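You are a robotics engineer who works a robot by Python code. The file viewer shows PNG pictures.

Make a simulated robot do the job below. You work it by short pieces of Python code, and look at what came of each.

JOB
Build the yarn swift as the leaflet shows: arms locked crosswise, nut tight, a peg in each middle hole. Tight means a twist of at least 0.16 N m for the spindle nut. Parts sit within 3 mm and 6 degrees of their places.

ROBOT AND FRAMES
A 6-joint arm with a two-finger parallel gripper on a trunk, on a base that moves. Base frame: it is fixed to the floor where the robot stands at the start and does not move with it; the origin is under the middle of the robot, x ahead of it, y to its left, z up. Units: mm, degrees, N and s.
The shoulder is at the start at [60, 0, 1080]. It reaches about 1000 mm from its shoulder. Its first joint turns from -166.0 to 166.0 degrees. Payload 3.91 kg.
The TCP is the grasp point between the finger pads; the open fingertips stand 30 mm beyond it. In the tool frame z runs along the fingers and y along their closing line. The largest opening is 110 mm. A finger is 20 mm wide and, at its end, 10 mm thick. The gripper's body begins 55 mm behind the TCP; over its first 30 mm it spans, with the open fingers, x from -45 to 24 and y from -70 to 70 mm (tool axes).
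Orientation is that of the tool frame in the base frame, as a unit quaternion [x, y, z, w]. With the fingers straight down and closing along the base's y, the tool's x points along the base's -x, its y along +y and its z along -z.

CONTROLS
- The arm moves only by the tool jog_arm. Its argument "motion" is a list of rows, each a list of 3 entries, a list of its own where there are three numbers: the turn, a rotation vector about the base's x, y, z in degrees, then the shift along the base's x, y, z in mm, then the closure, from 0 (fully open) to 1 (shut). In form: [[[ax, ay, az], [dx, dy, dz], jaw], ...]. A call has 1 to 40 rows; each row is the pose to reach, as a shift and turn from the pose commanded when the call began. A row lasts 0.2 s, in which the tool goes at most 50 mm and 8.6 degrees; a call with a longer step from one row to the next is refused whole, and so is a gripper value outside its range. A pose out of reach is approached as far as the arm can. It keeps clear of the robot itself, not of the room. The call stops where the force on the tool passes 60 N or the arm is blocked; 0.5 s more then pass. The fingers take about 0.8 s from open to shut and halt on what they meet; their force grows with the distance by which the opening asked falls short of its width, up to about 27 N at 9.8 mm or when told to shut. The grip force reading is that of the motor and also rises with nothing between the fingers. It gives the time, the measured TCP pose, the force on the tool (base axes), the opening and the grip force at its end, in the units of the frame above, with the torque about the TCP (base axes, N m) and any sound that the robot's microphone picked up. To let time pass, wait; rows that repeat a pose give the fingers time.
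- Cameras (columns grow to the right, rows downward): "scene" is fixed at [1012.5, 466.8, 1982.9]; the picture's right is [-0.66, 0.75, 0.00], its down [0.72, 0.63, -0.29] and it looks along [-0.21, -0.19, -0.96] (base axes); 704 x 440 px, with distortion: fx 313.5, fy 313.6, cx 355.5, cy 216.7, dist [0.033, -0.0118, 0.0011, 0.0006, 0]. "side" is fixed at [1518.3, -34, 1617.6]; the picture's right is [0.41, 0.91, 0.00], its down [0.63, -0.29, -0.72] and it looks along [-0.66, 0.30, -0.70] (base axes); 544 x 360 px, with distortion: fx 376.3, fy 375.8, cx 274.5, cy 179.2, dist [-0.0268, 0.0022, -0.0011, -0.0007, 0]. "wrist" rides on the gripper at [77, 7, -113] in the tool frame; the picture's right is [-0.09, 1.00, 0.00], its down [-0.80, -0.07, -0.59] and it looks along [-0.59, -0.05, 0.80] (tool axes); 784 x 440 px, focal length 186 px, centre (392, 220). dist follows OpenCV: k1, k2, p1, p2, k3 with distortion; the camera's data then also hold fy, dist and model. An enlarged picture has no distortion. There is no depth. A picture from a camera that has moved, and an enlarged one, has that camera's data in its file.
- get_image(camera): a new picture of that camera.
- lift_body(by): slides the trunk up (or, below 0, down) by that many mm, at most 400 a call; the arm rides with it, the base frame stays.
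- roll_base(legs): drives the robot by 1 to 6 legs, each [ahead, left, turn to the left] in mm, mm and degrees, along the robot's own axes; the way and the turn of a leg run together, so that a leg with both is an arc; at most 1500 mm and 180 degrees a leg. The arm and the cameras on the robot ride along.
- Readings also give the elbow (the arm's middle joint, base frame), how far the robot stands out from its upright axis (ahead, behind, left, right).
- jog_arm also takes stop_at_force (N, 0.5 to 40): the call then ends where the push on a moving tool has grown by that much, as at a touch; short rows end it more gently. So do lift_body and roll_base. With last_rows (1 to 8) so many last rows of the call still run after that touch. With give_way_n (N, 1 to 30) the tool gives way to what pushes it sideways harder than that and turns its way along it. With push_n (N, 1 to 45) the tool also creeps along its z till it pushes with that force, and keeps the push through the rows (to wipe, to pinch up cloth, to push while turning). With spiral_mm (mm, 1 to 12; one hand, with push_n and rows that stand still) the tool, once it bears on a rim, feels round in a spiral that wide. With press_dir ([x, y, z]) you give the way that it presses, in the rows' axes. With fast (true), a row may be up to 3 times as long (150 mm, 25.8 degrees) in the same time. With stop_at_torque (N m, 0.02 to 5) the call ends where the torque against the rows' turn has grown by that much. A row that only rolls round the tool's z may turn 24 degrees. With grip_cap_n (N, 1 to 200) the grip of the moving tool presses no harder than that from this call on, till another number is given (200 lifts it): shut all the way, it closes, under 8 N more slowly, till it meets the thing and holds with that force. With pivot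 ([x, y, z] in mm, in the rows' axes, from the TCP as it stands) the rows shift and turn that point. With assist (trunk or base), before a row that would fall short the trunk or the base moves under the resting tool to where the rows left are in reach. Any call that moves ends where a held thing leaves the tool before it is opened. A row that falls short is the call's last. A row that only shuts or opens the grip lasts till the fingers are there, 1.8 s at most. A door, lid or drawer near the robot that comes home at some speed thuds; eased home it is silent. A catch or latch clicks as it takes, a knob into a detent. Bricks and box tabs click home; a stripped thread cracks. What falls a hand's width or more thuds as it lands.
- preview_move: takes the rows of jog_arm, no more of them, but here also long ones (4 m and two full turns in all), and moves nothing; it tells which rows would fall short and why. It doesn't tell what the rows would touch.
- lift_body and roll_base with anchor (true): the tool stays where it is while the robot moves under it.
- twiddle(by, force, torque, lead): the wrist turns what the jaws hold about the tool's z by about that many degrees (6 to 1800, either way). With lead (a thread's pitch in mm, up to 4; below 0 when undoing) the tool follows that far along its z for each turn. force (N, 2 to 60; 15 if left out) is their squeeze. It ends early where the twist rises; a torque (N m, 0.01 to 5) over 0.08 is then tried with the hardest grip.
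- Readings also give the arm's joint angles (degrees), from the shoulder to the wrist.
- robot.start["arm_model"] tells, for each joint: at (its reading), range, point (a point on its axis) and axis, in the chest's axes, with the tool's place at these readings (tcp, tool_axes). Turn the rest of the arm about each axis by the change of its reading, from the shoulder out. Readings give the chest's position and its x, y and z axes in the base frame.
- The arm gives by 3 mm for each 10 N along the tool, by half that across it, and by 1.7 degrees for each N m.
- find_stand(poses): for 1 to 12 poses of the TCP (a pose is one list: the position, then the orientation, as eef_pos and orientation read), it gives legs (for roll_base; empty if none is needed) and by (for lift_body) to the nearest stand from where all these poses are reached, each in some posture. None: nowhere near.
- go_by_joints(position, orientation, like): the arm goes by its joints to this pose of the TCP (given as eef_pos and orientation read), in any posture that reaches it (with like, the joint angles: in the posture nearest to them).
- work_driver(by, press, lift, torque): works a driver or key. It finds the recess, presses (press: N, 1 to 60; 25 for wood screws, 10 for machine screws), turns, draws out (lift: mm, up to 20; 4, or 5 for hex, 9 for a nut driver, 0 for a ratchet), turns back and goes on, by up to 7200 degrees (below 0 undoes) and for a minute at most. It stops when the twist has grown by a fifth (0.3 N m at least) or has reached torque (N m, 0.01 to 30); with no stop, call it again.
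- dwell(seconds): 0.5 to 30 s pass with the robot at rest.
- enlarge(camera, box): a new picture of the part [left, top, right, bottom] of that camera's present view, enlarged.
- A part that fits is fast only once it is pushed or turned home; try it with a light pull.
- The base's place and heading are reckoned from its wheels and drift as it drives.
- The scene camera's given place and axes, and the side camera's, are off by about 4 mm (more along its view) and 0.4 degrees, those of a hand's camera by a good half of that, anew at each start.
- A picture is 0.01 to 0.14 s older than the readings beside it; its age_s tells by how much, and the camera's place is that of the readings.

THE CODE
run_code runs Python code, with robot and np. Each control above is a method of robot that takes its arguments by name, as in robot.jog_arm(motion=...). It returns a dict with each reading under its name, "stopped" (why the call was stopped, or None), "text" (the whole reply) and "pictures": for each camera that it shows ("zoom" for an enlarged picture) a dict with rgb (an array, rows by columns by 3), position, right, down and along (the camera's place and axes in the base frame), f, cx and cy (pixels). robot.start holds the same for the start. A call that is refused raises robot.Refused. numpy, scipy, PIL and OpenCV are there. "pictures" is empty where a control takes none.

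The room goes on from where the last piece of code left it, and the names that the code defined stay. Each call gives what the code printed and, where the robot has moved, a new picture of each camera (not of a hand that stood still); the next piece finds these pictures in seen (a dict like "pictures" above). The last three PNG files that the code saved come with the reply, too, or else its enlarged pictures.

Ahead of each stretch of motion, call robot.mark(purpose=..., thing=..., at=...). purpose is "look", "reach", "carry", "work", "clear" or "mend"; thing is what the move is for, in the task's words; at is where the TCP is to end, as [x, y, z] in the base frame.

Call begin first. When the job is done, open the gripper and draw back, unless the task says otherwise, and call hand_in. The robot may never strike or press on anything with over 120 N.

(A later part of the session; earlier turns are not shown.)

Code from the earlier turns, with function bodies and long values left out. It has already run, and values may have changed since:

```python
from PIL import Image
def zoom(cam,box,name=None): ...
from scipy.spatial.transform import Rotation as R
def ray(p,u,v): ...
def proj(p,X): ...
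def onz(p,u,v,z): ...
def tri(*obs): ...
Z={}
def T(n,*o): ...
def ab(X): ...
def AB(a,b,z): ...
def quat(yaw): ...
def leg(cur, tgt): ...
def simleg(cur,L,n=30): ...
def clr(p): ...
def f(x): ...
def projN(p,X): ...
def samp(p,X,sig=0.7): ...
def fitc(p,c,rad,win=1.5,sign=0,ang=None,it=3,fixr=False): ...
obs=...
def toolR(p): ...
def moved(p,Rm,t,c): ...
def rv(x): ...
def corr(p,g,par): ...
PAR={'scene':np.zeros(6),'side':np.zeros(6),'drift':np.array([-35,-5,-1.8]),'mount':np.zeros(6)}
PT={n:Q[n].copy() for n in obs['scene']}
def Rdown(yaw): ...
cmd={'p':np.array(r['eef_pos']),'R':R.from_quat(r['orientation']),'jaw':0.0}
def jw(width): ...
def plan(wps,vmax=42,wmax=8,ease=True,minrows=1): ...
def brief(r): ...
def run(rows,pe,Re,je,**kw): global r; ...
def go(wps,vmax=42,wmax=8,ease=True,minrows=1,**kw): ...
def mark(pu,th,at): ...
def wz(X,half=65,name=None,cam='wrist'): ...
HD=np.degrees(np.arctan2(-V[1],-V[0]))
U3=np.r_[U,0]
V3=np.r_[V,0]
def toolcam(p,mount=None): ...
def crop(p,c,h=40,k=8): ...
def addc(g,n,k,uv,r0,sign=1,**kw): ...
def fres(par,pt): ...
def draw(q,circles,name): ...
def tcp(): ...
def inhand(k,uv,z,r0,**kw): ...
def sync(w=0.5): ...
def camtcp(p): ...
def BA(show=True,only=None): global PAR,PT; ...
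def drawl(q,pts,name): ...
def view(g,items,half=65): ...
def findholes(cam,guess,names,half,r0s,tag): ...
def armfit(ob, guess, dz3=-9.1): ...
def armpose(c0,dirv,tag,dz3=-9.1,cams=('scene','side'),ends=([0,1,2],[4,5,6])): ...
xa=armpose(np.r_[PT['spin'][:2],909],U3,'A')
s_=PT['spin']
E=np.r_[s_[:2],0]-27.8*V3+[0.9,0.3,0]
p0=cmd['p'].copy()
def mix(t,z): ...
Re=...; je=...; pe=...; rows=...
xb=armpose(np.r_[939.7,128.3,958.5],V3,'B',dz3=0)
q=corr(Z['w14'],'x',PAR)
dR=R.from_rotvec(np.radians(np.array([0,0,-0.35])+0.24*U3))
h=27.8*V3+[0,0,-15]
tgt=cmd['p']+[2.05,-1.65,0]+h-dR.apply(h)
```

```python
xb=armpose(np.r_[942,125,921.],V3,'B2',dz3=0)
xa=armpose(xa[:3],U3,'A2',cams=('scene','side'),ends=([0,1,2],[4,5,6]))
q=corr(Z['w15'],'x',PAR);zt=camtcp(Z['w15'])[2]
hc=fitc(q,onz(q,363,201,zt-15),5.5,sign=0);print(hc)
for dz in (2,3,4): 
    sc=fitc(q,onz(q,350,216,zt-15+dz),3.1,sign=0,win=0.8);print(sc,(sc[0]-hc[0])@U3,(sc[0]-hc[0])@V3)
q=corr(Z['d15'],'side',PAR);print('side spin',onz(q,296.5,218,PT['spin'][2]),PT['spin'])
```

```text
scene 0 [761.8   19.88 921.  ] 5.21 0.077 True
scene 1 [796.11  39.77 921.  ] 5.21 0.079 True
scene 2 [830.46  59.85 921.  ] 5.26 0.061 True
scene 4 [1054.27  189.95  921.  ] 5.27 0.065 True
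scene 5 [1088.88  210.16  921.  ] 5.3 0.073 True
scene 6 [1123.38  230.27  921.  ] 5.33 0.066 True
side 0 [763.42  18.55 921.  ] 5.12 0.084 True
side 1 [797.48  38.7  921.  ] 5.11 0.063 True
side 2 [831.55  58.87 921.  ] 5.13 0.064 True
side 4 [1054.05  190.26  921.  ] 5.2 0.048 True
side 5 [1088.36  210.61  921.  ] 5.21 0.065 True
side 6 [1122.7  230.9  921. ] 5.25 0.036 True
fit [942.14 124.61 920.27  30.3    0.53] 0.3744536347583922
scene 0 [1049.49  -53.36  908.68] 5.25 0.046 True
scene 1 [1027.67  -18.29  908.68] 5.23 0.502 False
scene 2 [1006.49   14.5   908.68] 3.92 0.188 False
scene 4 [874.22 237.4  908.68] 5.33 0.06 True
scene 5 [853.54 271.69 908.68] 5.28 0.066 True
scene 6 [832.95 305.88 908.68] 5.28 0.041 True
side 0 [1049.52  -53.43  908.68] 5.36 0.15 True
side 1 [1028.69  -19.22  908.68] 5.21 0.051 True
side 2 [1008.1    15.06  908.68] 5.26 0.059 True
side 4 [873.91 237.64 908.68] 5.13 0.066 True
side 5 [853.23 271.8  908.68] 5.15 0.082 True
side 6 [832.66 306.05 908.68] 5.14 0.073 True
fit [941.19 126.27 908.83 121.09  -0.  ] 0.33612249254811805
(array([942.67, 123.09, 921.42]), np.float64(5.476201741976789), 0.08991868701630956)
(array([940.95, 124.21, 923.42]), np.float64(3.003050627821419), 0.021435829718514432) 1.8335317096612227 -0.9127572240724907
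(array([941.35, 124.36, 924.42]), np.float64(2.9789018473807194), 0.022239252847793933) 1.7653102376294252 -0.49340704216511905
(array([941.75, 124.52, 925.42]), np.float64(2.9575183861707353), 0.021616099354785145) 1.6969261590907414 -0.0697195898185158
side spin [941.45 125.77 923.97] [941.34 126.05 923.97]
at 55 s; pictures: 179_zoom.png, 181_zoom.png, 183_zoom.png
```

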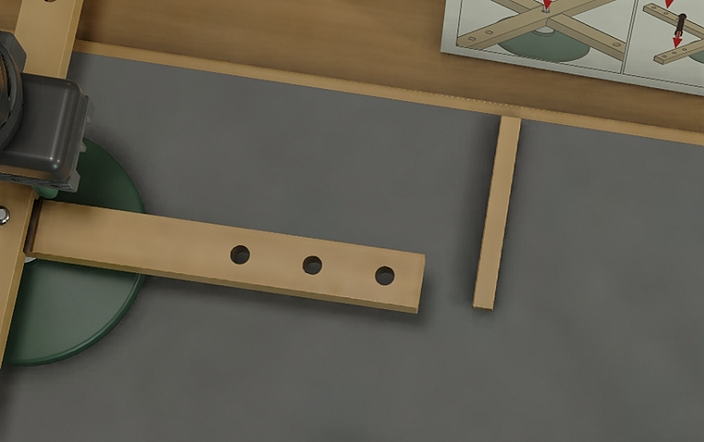

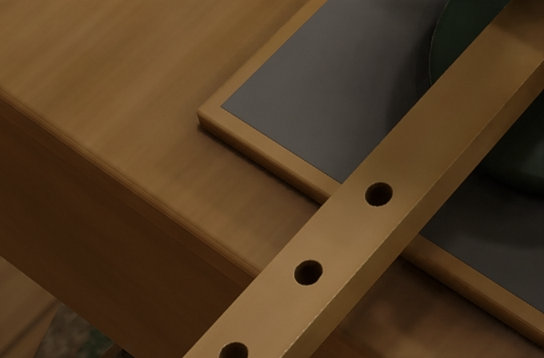

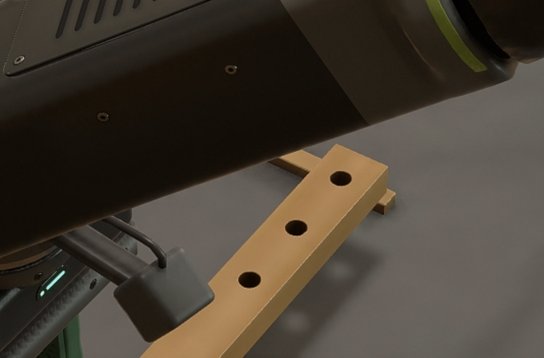

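```python
dR=R.from_rotvec(np.radians(np.array([0,0,0.6])+0.35*U3))
tgt=cmd['p']+1.85*U3-0.1*V3+h-dR.apply(h)
rows,pe,Re,je=plan([(tgt,dR*cmd['R'],None),(tgt+[0,0,-13.5],None,None)],vmax=2,ease=False)
run(rows,pe,Re,je,stop_at_force=8)
print(tcp()[0])
Z['d16']=wz(PT['spin']-[0,0,20],half=45,name='b.png',cam='side')
Z['w16']=zoom('wrist',[330,140,460,213],'a.png')
```

```text
{'stopped': None, 't': 56.5, 'eef_pos': [918.3, 111.8, 924.7], 'orientation': [0.964, 0.264, -0.003, -0.002], 'ft_force': [0.0, -0.1, 1.6], 'wrist_torque': [-0.05, -0.01, 0.0], 'gripper_width': 29.7, 'gripper_force': 26.8, 'joint angles': [-26.7, 55.3, 0.0, 66.9, -0.3, 57.4, 26.0], "joints allow a turn about the tool's z of": [140.0, -190.0]}
  cmd [917.1  111.74 923.97] meas-cmd [1.2  0.06 0.73] rot [ 0.43 -0.11 -0.09]
[918.75 111.46 925.03]
at 56 s; pictures: scene, wrist, side, b.png, a.png
```

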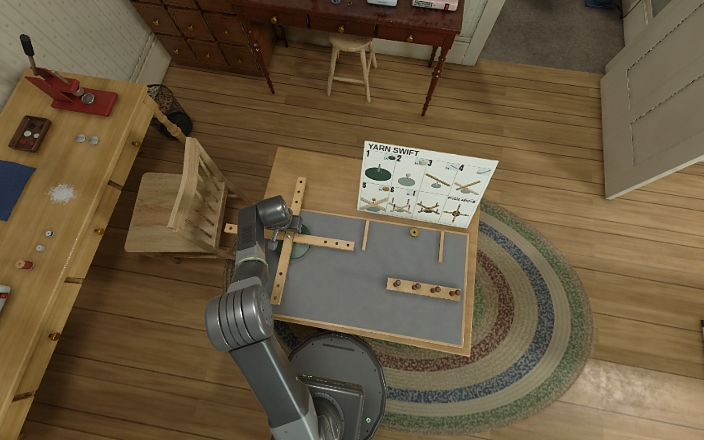

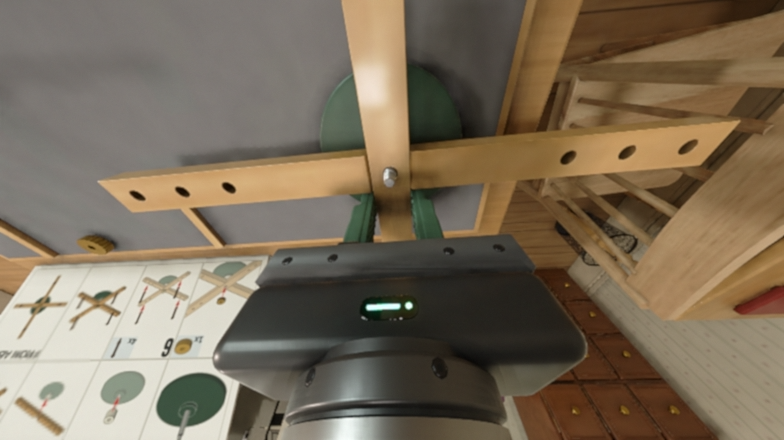

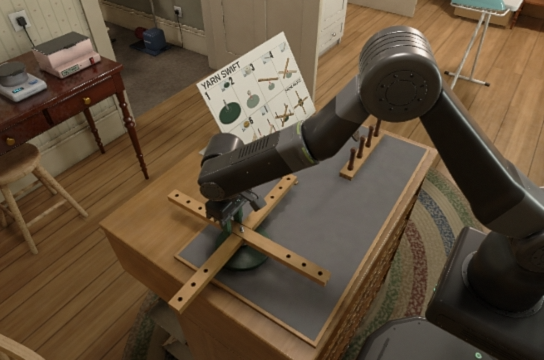

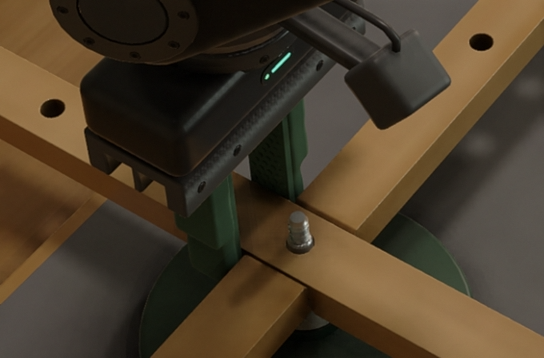

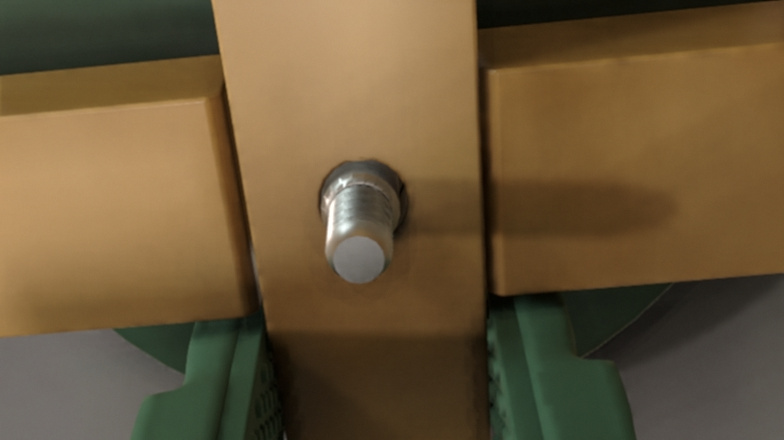

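```python
p0=cmd['p'].copy()
mark("clear","upper arm (notch down)",p0+[0,0,45])
run([[[0,0,0],[0,0,0],jw(48)]],p0,cmd['R'],jw(48))
N=PT['nut'];E=N
mark("reach","spindle nut",[N[0],N[1],874.7])
go([(p0+[0,0,42],None,None),(mix(0.1,980),Rdown(HD),None),(mix(0.9,955),None,None),([N[0]-1,N[1],915],None,None)])
print(tcp()[0])
PAR['w17']=np.zeros(6);obs['w17']={}
k=view('w17',[('nut',4.3)])
q=corr(Z[k],'w17',PAR);c=fitc(q,PT['nut'],4.3,sign=1,win=3)[0];rel=c-camtcp(Z[k]);print(rel)
xa=armpose(xa[:3],U3,'A3');xb=armpose(xa[:3],V3,'B3',dz3=0)
Z['d17']=wz(PT['spin']-[0,0,10],half=40,name='b.png',cam='side')
Image.fromarray(Z[k]['rgb']).save('a.png')
```

```text
{'stopped': None, 't': 57.2, 'eef_pos': [918.5, 113.6, 923.2], 'orientation': [0.965, 0.264, -0.006, 0.001], 'ft_force': [0.0, 0.3, -0.3], 'mean force': [-0.88, 0.23, 0.96], 'wrist_torque': [0.0, 0.03, 0.05], 'gripper_width': 47.6, 'gripper_force': 0.0, 'joint angles': [-26.8, 55.3, 0.0, 67.4, -0.5, 56.7, 26.2], "joints allow a turn about the tool's z of": [140.0, -190.0]}
  cmd [917.1  111.74 923.97] meas-cmd [ 1.4   1.86 -0.77] rot [ 0.01  0.13 -0.12]
{'stopped': None, 't': 61.1, 'eef_pos': [634.4, 454.5, 915.2], 'orientation': [0.964, 0.264, -0.001, 0.001], 'ft_force': [0.3, -0.2, -0.3], 'wrist_torque': [0.03, -0.01, -0.01], 'gripper_width': 47.6, 'gripper_force': 0.0, 'joint angles': [13.7, 64.8, 0.0, 48.2, 0.0, 66.8, -14.6], "joints allow a turn about the tool's z of": [180.0, -150.0]}
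  cmd [632.63 455.62 915.  ] meas-cmd [ 1.77 -1.12  0.2 ] rot [-0.14  0.08  0.17]
[634.8  454.34 915.86]
w17 nut [633.33 456.59 855.39] 4.31 0.01
[ -1.47   2.25 -60.48]
scene 0 [1049.55  -53.58  908.83] 5.27 0.056 True
scene 1 [1029.02  -19.39  908.83] 5.25 0.066 True
scene 2 [1008.45   14.9   908.83] 5.3 0.065 True
scene 4 [874.89 237.46 908.83] 5.29 0.062 True
scene 5 [854.32 271.76 908.83] 5.27 0.056 True
scene 6 [833.81 305.99 908.83] 5.31 0.068 True
side 0 [1049.84  -53.77  908.83] 5.4 0.13 True
side 1 [1029.07  -19.47  908.83] 5.21 0.036 True
side 2 [1008.54   14.76  908.83] 5.19 0.037 True
side 4 [874.74 237.56 908.83] 5.14 0.062 True
side 5 [854.11 271.77 908.83] 5.11 0.067 True
side 6 [833.65 306.05 908.83] 5.15 0.057 True
fit [941.61 126.15 908.66 120.97   0.03] 0.3462059977786538
scene 0 [761.92  18.4  908.66] 5.22 0.081 True
scene 1 [796.22  38.86 908.66] 5.26 0.082 True
scene 2 [830.49  59.39 908.66] 5.26 0.063 True
scene 4 [1053.42  192.44  908.66] 5.28 0.067 True
scene 5 [1087.73  212.95  908.66] 5.24 0.064 True
scene 6 [1122.04  233.48  908.66] 5.29 0.068 True
side 0 [761.31  18.28 908.66] 5.13 0.072 True
side 1 [795.64  38.81 908.66] 5.16 0.052 True
side 2 [829.98  59.32 908.66] 5.15 0.052 True
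side 4 [1053.33  192.51  908.66] 5.2 0.041 True
side 5 [1087.61  213.03  908.66] 5.17 0.049 True
side 6 [1121.94  233.5   908.66] 5.21 0.042 True
fit [941.85 125.9  908.79  30.84   0.03] 0.38107201049094686
at 61 s; pictures: scene, wrist, side, b.png, a.png
```

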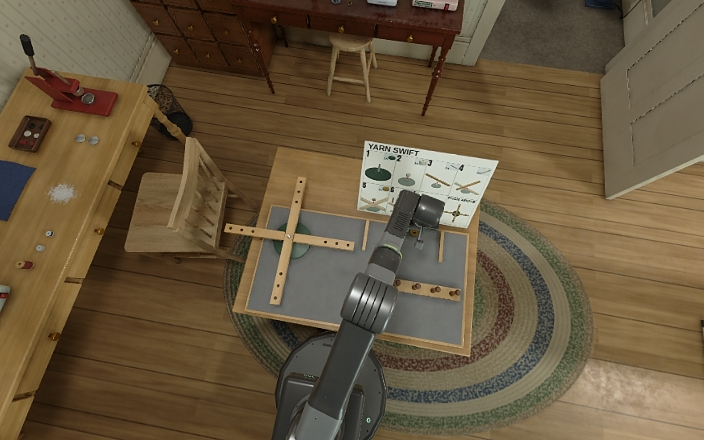

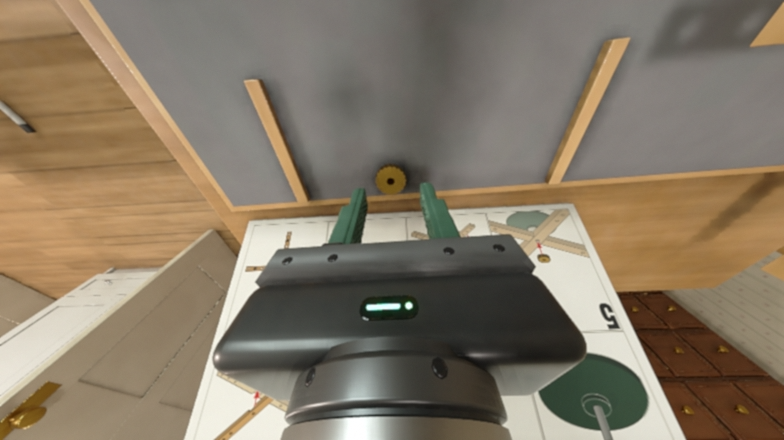

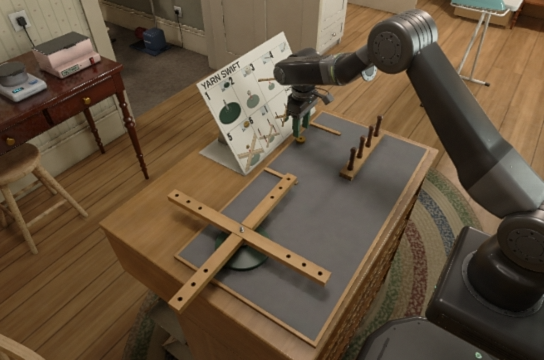

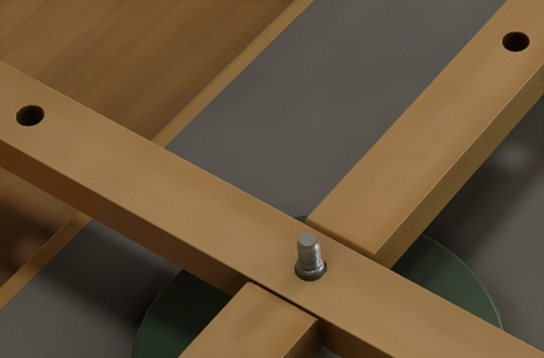

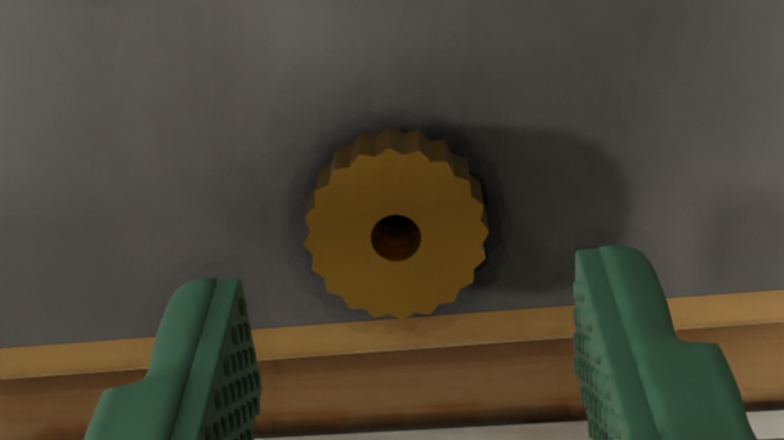

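```python
d=np.array([rel[0],rel[1],0])
rows,pe,Re,je=plan([(cmd['p']+d+[0,0,-22],None,None),(cmd['p']+d+[0,0,-41],None,jw(44))],vmax=20)
rows+=[[rows[-1][0],rows[-1][1],1.0]]
run(rows,pe,Re,1.0)
Z['w18']=zoom('wrist',[330,160,460,233],'a.png')
hn=inhand('w18',projN(toolcam(Z['w18']),[0,0,19.5]),19.5,4.3,sign=1,win=2.5);print(hn)
```

```text
{'stopped': None, 't': 63.1, 'eef_pos': [632.0, 456.5, 875.0], 'orientation': [0.964, 0.265, 0.003, 0.001], 'ft_force': [0.0, -0.4, -0.2], 'wrist_torque': [0.02, 0.02, 0.01], 'gripper_width': 29.6, 'gripper_force': 26.2, 'joint angles': [14.0, 68.4, 0.0, 47.8, 0.1, 64.0, -15.0], "joints allow a turn about the tool's z of": [180.0, -150.0]}
  cmd [631.17 457.86 874.  ] meas-cmd [ 0.83 -1.36  1.  ] rot [-0.02 -0.36  0.28]
(array([-0.21,  0.03, 19.5 ]), np.float64(4.329419654857122), 0.0010630799395090484)
at 63 s; pictures: scene, wrist, side, a.png
```

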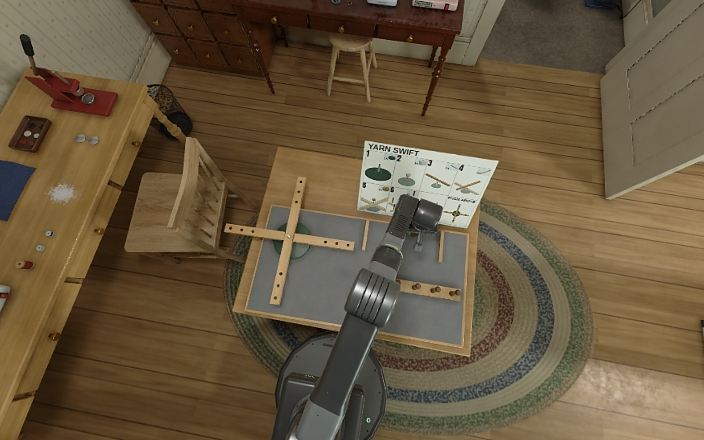

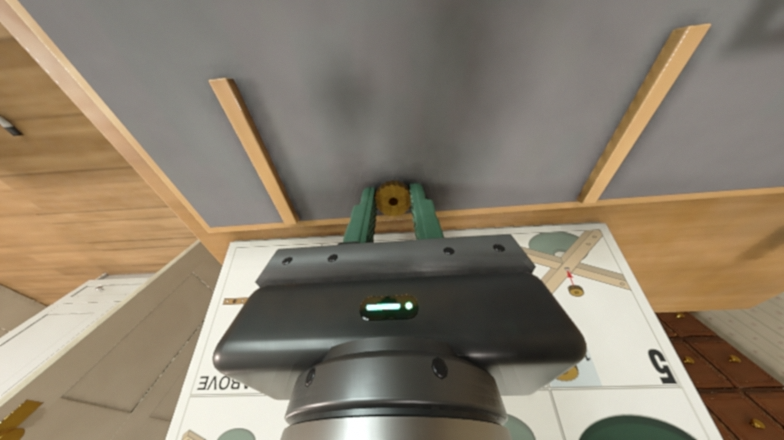

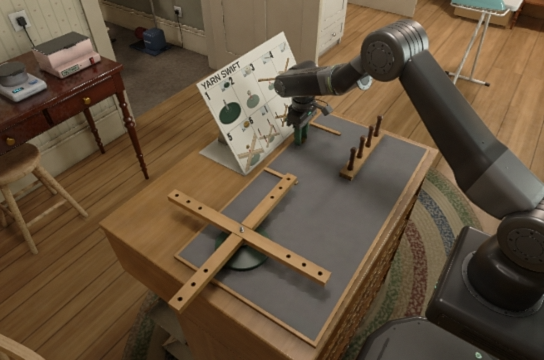

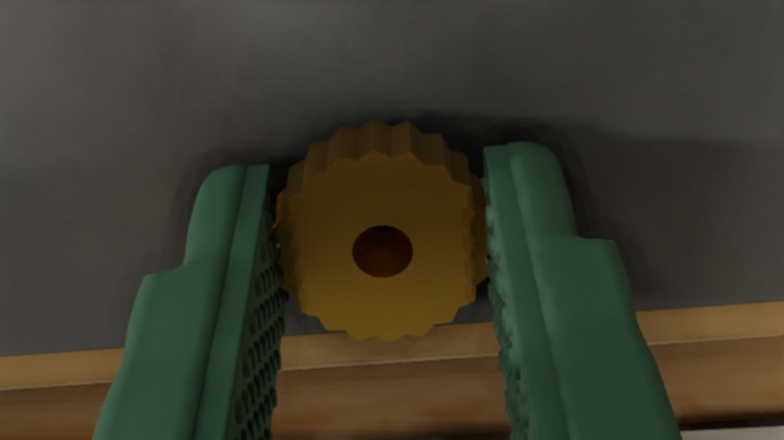

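```python
p0=cmd['p'].copy();E=PT['spin']+[0,0.3,0]
mark("carry","spindle nut",[E[0],E[1],953])
go([(p0+[0,0,30],None,None),(mix(0.2,965),None,None),(mix(0.93,985),None,None),(mix(1,976),None,None),(mix(1,965.5),None,None)],vmax=38)
print(tcp()[0])
Z['w19']=zoom('wrist',[330,160,460,233],'a.png')
print(inhand('w19',projN(toolcam(Z['w19']),[0,0,19.5]),19.5,4.3,sign=1,win=2.5))
Z['d19']=wz(PT['spin']+[0,0,5],half=40,name='b.png',cam='side')
xw=armpose(xa[:3],U3,'Aw2',cams=('wrist',))
t=camtcp(Z['w19']);q=corr(Z['w19'],'x',PAR);c=fitc(q,t-[0,0,19.5],4.3,sign=1,win=2)[0];print('wrist: nut',c,'cross',xw[:3])
q=corr(Z['d19'],'side',PAR);print(fitc(q,c,4.3,sign=1,win=3),PT['spin'])
```

```text
{'stopped': None, 't': 67.5, 'eef_pos': [940.8, 128.0, 966.1], 'orientation': [0.964, 0.264, 0.002, -0.001], 'ft_force': [1.3, -0.5, -0.9], 'wrist_torque': [0.0, 0.0, 0.02], 'gripper_width': 29.6, 'gripper_force': 26.7, 'joint angles': [-27.6, 49.3, 0.0, 71.4, 0.1, 59.4, 26.7], "joints allow a turn about the tool's z of": [140.0, -200.0]}
  cmd [941.34 126.35 965.5 ] meas-cmd [-0.54  1.65  0.6 ] rot [ 0.17 -0.19  0.17]
[941.72 128.15 965.5 ]
(array([-0.31,  0.01, 19.5 ]), np.float64(4.321233166032436), 0.04732612627561039)
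wrist 0 [1049.14  -52.42  908.66] 5.15 0.041 True
wrist 1 [1028.63  -18.39  908.66] 5.17 0.045 True
wrist 2 [1008.34   15.67  908.66] 5.05 0.134 True
wrist 4 [874.45 237.63 908.66] 5.21 0.052 True
wrist 5 [853.75 271.93 908.66] 5.22 0.061 True
wrist 6 [833.15 306.23 908.66] 5.18 0.041 True
fit [941.22 126.28 908.08 121.     0.14] 0.1876567898290803
wrist: nut [941.49 128.04 946.  ] cross [941.22 126.28 908.08]
(array([941.78, 128.  , 946.  ]), np.float64(4.248494259461234), 0.09597178487112634) [941.34 126.05 923.97]
at 67 s; pictures: scene, wrist, side, a.png, b.png
```

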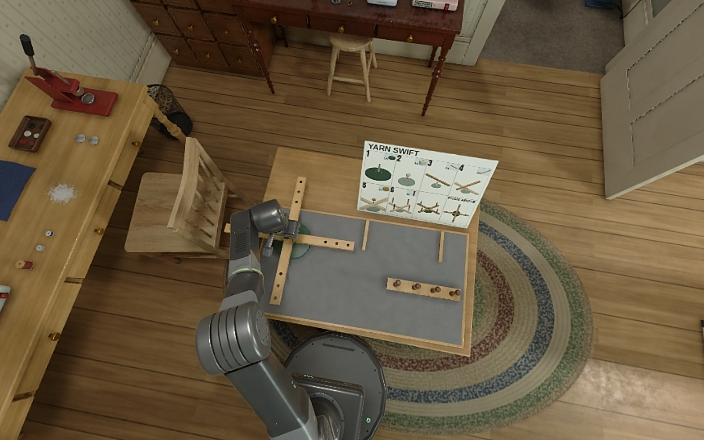

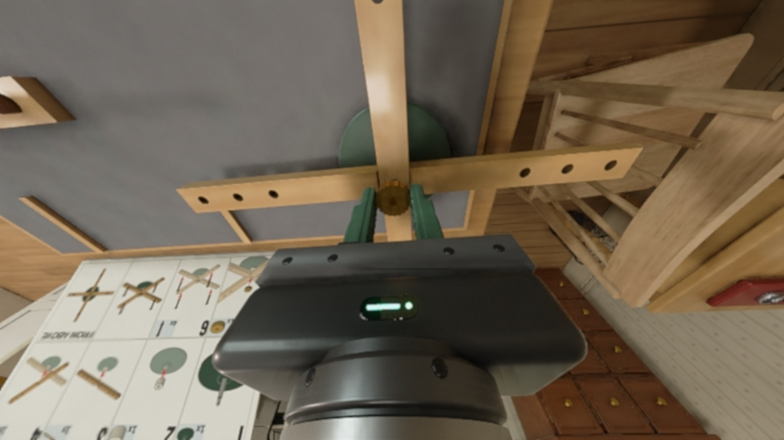

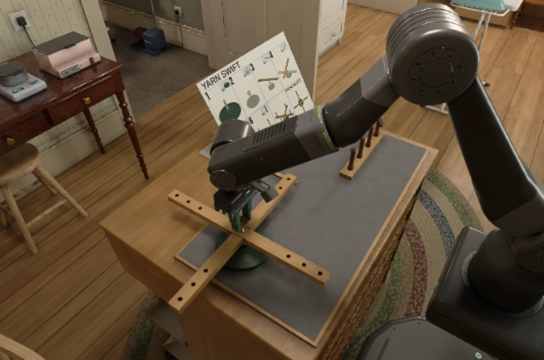

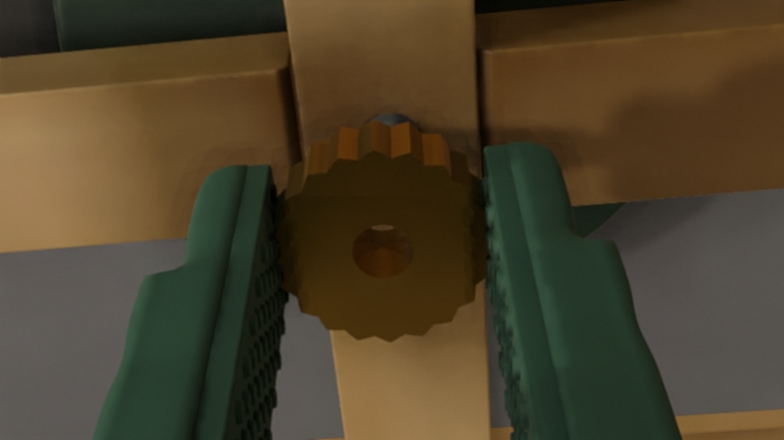

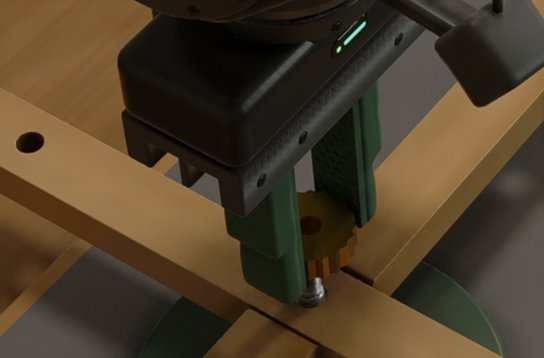

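```python
tgt=cmd['p']+[-0.3,-1.8,0]
go([(tgt+[0,0,-3],None,None),(tgt+[0,0,-20],None,None)],vmax=1.8,ease=False,stop_at_force=4)
print(tcp()[0])
Z['w20']=zoom('wrist',[330,160,460,233],'a.png')
print(inhand('w20',projN(toolcam(Z['w20']),[0,0,19.5]),19.5,4.3,sign=1,win=2.5))
Z['d20']=wz(PT['spin']+[0,0,5],half=40,name='b.png',cam='side')
xw=armpose(xa[:3],U3,'Aw2',cams=('wrist',))
t=camtcp(Z['w20']);q=corr(Z['w20'],'x',PAR);c=fitc(q,t-[0,0,19.5],4.3,sign=1,win=2)[0];print('wrist: nut',c,'cross',xw[:3])
```

```text
{'stopped': "stopped in row 7: the force on the tool changed by as much as was asked; the commanded pose now lies on the row's line, as far along as the tool got", 't': 69.3, 'eef_pos': [941.8, 123.5, 958.9], 'orientation': [0.964, 0.264, 0.002, -0.001], 'ft_force': [1.1, -0.5, -0.3], 'wrist_torque': [-0.01, 0.01, -0.01], 'gripper_width': 29.6, 'gripper_force': 27.0, 'joint angles': [-27.8, 50.0, 0.0, 71.3, 0.1, 58.7, 26.9], "joints allow a turn about the tool's z of": [140.0, -200.0], 'stopped in row 7': "the force on the tool changed by as much as was asked; the commanded pose now lies on the row's line, as far along as the tool got"}
  cmd [941.8 123.5 958.9] meas-cmd [0. 0. 0.] rot [ 0.17 -0.19  0.17]
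[942.93 124.76 958.1 ]
(array([-0.24,  0.04, 19.5 ]), np.float64(4.347080223796963), 0.03381638674817289)
wrist 0 [1049.42  -54.47  908.66] 5.17 0.038 True
wrist 1 [1028.89  -20.26  908.66] 5.17 0.037 True
wrist 2 [1008.68   13.88  908.66] 4.99 0.119 True
wrist 4 [874.77 236.76 908.66] 5.24 0.136 True
wrist 5 [854.11 271.12 908.66] 5.22 0.04 True
wrist 6 [833.54 305.44 908.66] 5.19 0.04 True
fit [941.69 125.08 908.54 120.91   0.11] 0.2250159608308959
wrist: nut [942.8  124.62 938.6 ] cross [941.69 125.08 908.54]
at 69 s; pictures: scene, wrist, side, a.png, b.png
```

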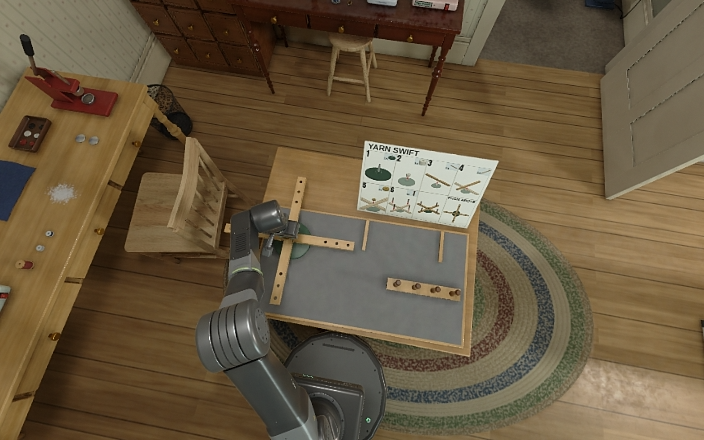

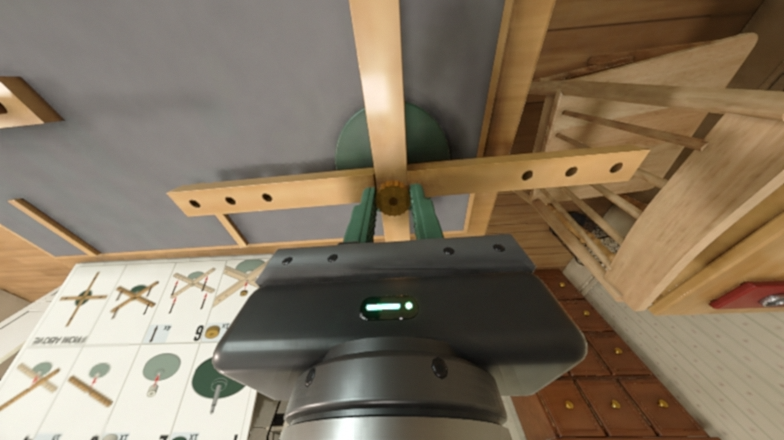

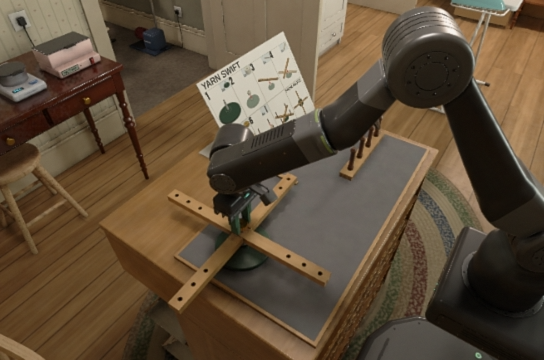

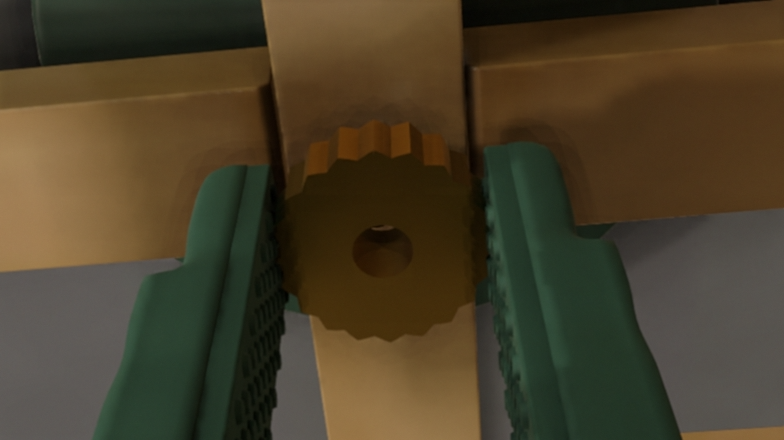

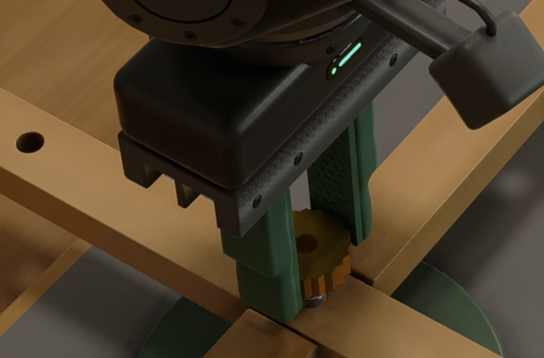

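```python
q=corr(Z['d20'],'side',PAR);cs=fitc(q,onz(q,306,243,938.6),4.3,sign=1,win=1.5);print(cs,PT['spin'])
tgt=cmd['p']+[-1.15,0.5,0]
rows,pe,Re,je=plan([(tgt,None,None),(tgt+[0,0,-10],None,None)],vmax=1.0,ease=False)
run(rows,pe,Re,je,stop_at_force=5)
def nutcheck(tag):
    Z['w'+tag]=zoom('wrist',[330,160,460,233])
    Z['d'+tag]=wz(PT['spin']+[0,0,0],half=40,cam='side')
    t=camtcp(Z['w'+tag]);q=corr(Z['w'+tag],'x',PAR);c=fitc(q,t-[0,0,19.5],4.3,sign=1,win=2);print('tcp',t,'wrist: nut',c)
    q=corr(Z['d'+tag],'side',PAR);print('side nut',fitc(q,c[0],4.3,sign=1,win=2))
nutcheck('21');xw=armpose(xa[:3],U3,'Aw2',cams=('wrist',))
Image.fromarray(Z['w21']['rgb']).save('a.png');Image.fromarray(Z['d21']['rgb']).save('b.png')
```

```text
(array([942.84, 125.48, 938.6 ]), np.float64(4.27335633996151), 0.08416908740928486) [941.34 126.05 923.97]
{'stopped': "stopped in row 11: the force on the tool changed by as much as was asked; the commanded pose now lies on the row's line, as far along as the tool got", 't': 72.0, 'eef_pos': [941.7, 125.7, 950.4], 'orientation': [0.964, 0.265, 0.002, -0.001], 'ft_force': [0.1, -0.9, -0.8], 'wrist_torque': [0.0, -0.05, -0.01], 'gripper_width': 29.6, 'gripper_force': 27.3, 'joint angles': [-27.6, 50.7, 0.0, 71.4, 0.1, 57.9, 26.7], "joints allow a turn about the tool's z of": [140.0, -200.0], 'stopped in row 11': "the force on the tool changed by as much as was asked; the commanded pose now lies on the row's line, as far along as the tool got"}
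  cmd [941.7 125.7 950.4] meas-cmd [0. 0. 0.] rot [ 0.17 -0.19  0.28]
tcp [941.83 125.58 949.63] wrist: nut (array([941.82, 125.5 , 930.13]), np.float64(4.319583326958355), 0.02681755301018862)
side nut (array([940.91, 126.06, 930.13]), np.float64(4.223174579413063), 0.14599086811430118)
wrist 0 [1049.82  -53.49  908.66] 5.16 0.062 True
wrist 1 [1029.32  -19.34  908.66] 5.16 0.037 True
wrist 2 [1009.05   14.84  908.66] 5.07 0.194 False
wrist 4 [876.27 236.83 908.66] 4.72 0.18 False
wrist 5 [855.46 270.43 908.66] 5.15 0.044 True
wrist 6 [835.04 304.51 908.66] 5.14 0.038 True
fit [941.9  125.42 907.69 120.98  -0.03] 0.029206186253948996
at 72 s; pictures: scene, wrist, side, a.png, b.png
```

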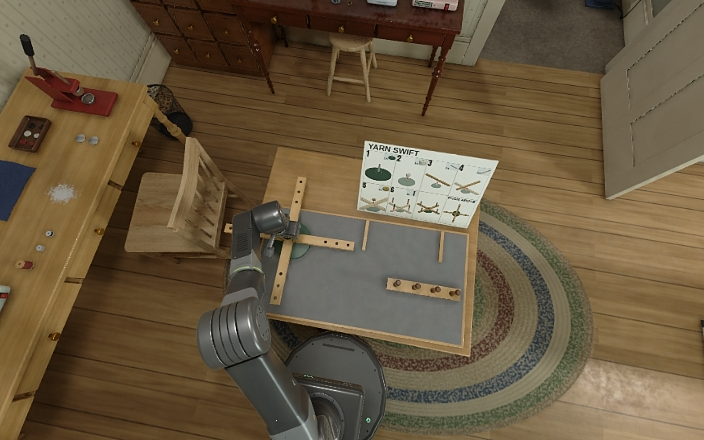

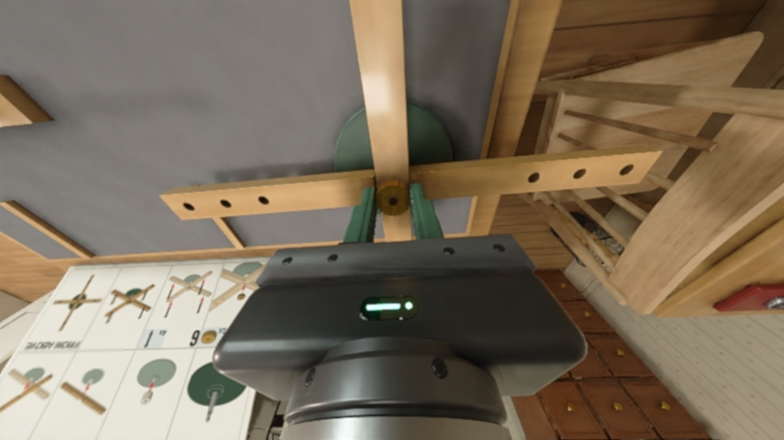

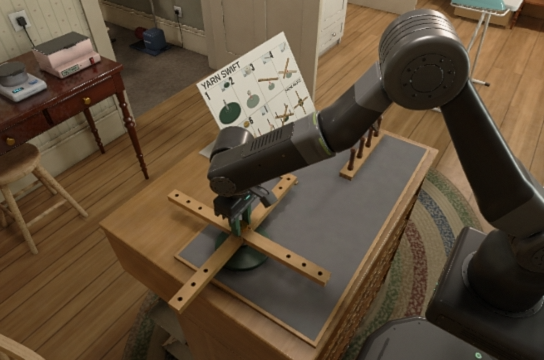

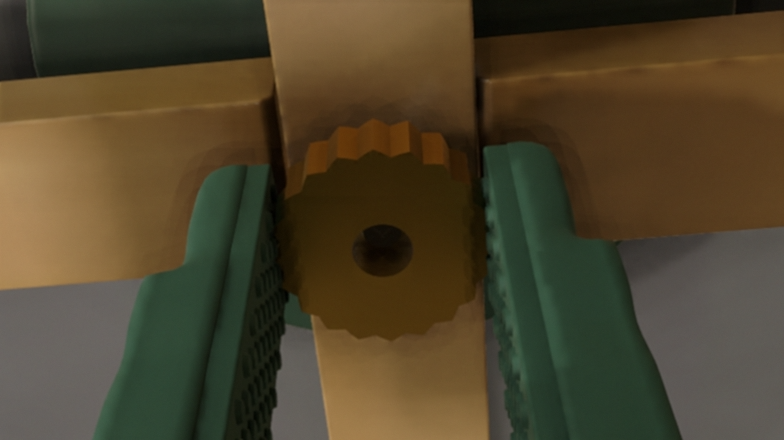

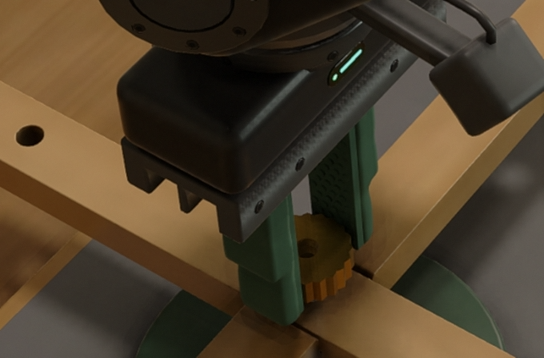

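```python
mark("work","spindle nut",[941.5,125.8,943])
r=robot.twiddle(by=720,force=15,torque=0.22,lead=1.25);print(r['text'])
Z['w22']=zoom('wrist',[330,160,460,233],'a.png')
Z['d22']=wz(PT['spin']+[0,0,0],half=40,cam='side',name='b.png')
print(tcp())
```

```text
t: 120.2
eef_pos: [940.4, 125.1, 948.5]
orientation: [0.966, 0.258, -0.003, -0.001]
ft_force: [-0.2, 0.2, -0.9]
mean force: [0.22, -0.35, -0.22]
wrist_torque: [0.08, -0.01, 0.04]
gripper_width: 46.8
gripper_force: 0.0
joint angles: [-27.8, 50.7, 0.0, 71.9, -0.3, 57.1, 27.9]
elbow: [1145.6, 325.9, 1391.8]
trunk travel left (down, up): [-495.0, 45.0]
robot x, y, heading: [1360.7, 608.8, -150.1]
stands out: [652.0, 280.0, 324.0, 280.0]
chest position: [1359.2, 609.1, 1080.0]
chest axes: [[-0.8679, -0.4968, -0.0014], [0.4968, -0.8679, -0.001], [-0.0008, -0.0015, 1.0]]
fingers rolled: 720.0
strokes: 6
(array([941.75, 126.28, 949.  ]), Rotation.from_matrix(array([[ 0.87,  0.5 , -0.01],
                            [ 0.5 , -0.87, -0.  ],
                            [-0.01, -0.  , -1.  ]])))
at 120 s; pictures: scene, wrist, side, a.png, b.png
```

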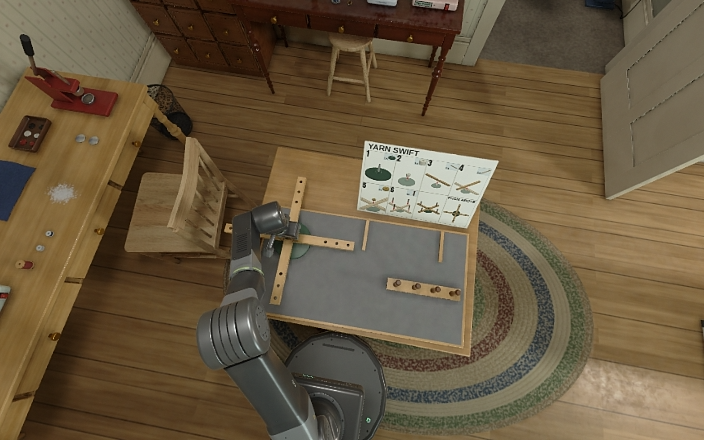

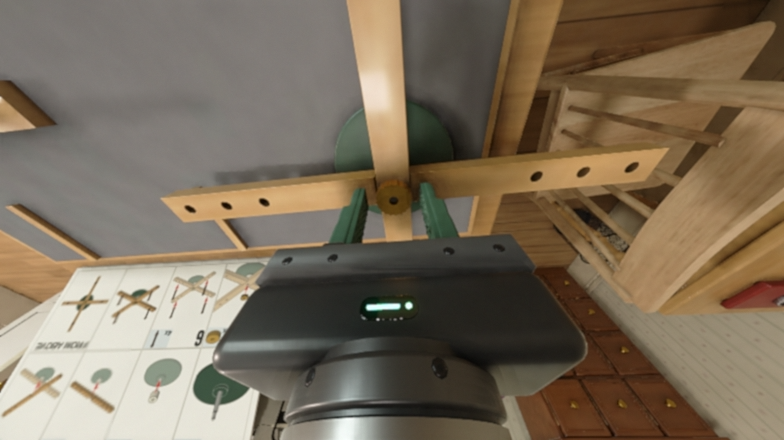

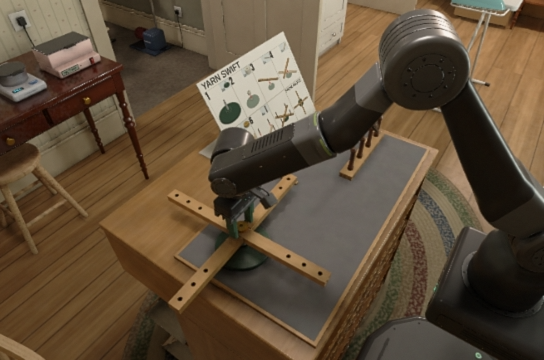

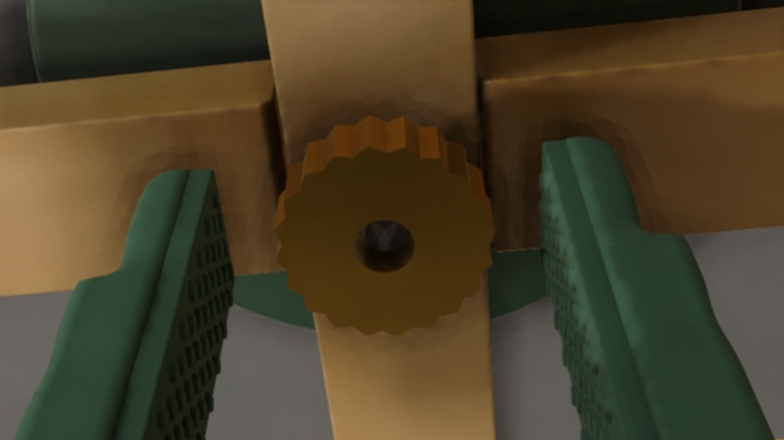

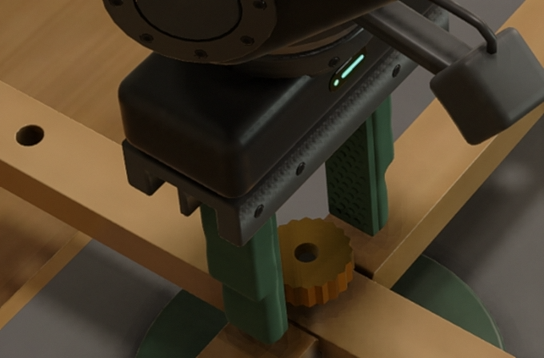

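```python
def nutz(k,z0):
    q=corr(Z[k],'side',PAR);S0=PT['spin']
    c,rad,e=fitc(q,np.r_[S0[:2],z0],4.3,sign=0,win=1.5,it=4)
    o,d=ray(q,*projN(q,c));t=((S0[:2]-o[:2])@d[:2])/(d[:2]@d[:2]);X=o+t*d
    return X,rad,e
print(nutz('d21',930.8),nutz('d22',928.5))
q=corr(Z['d22'],'side',PAR);X=nutz('d22',928.5)[0]
draw(q,[(X,4.3),(X,16),(X-[0,0,10],16)],'a.png')
```

```text
(array([941.27, 125.83, 930.67]), np.float64(4.300232490983253), 0.14744783255847826) (array([941.32, 125.98, 928.37]), np.float64(4.243706612747408), 0.06959756585517152)
at 120 s; pictures: a.png
```

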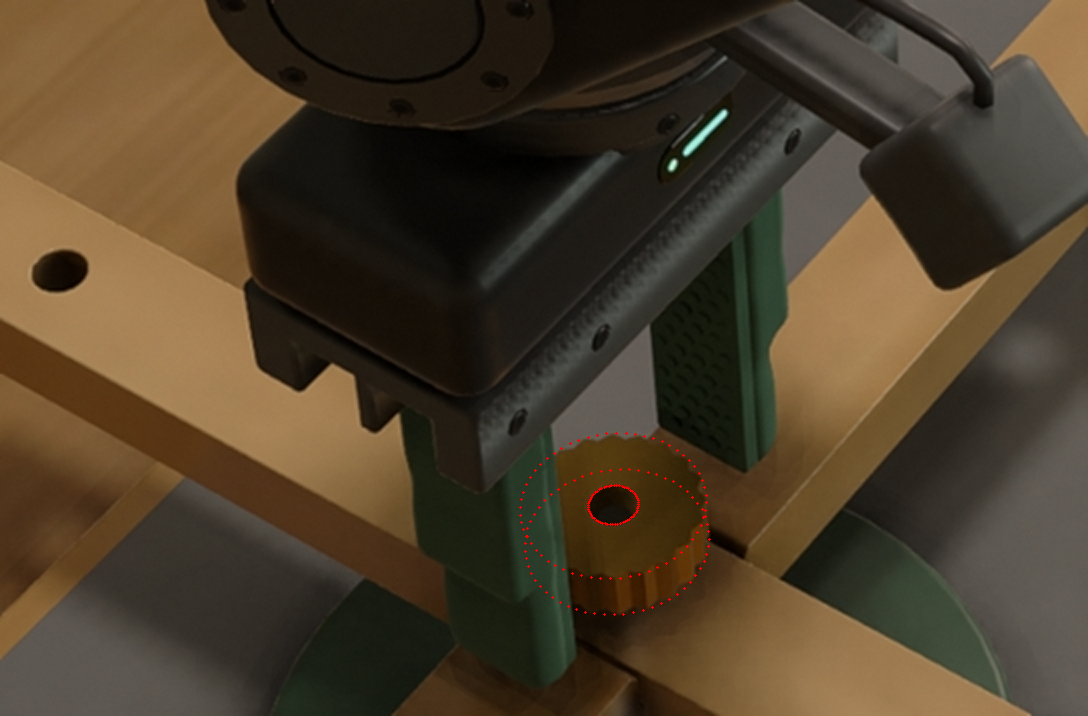

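```python
r=robot.twiddle(by=1800,force=15,torque=0.22,lead=1.25);print(r['text'])
Z['w23']=zoom('wrist',[330,160,460,233],'a.png')
Z['d23']=wz(PT['spin']+[0,0,0],half=40,cam='side',name='b.png')
print(tcp()[0],nutz('d23',923.5))
```

```text
t: 178.6
eef_pos: [940.5, 127.6, 947.7]
orientation: [0.854, 0.52, -0.003, -0.003]
ft_force: [0.0, 0.5, -0.5]
mean force: [0.23, -0.12, -0.01]
wrist_torque: [0.01, 0.0, -0.01]
gripper_width: 46.3
gripper_force: 0.1
joint angles: [-27.8, 50.8, 0.0, 71.9, -0.6, 57.0, -4.7]
elbow: [1146.2, 327.2, 1389.1]
trunk travel left (down, up): [-495.0, 45.0]
robot x, y, heading: [1360.7, 608.8, -150.1]
stands out: [654.0, 280.0, 325.0, 280.0]
chest position: [1359.2, 609.1, 1080.0]
chest axes: [[-0.8679, -0.4968, -0.0014], [0.4968, -0.8679, -0.001], [-0.0008, -0.0015, 1.0]]
fingers rolled: 728.0
strokes: 7
stopped: the twist at the wrist rose to the torque asked for
[941.37 125.12 947.19] (array([941.77, 127.4 , 923.24]), np.float64(4.332312016944113), 0.37212722281262867)
at 179 s; pictures: scene, wrist, side, a.png, b.png
```

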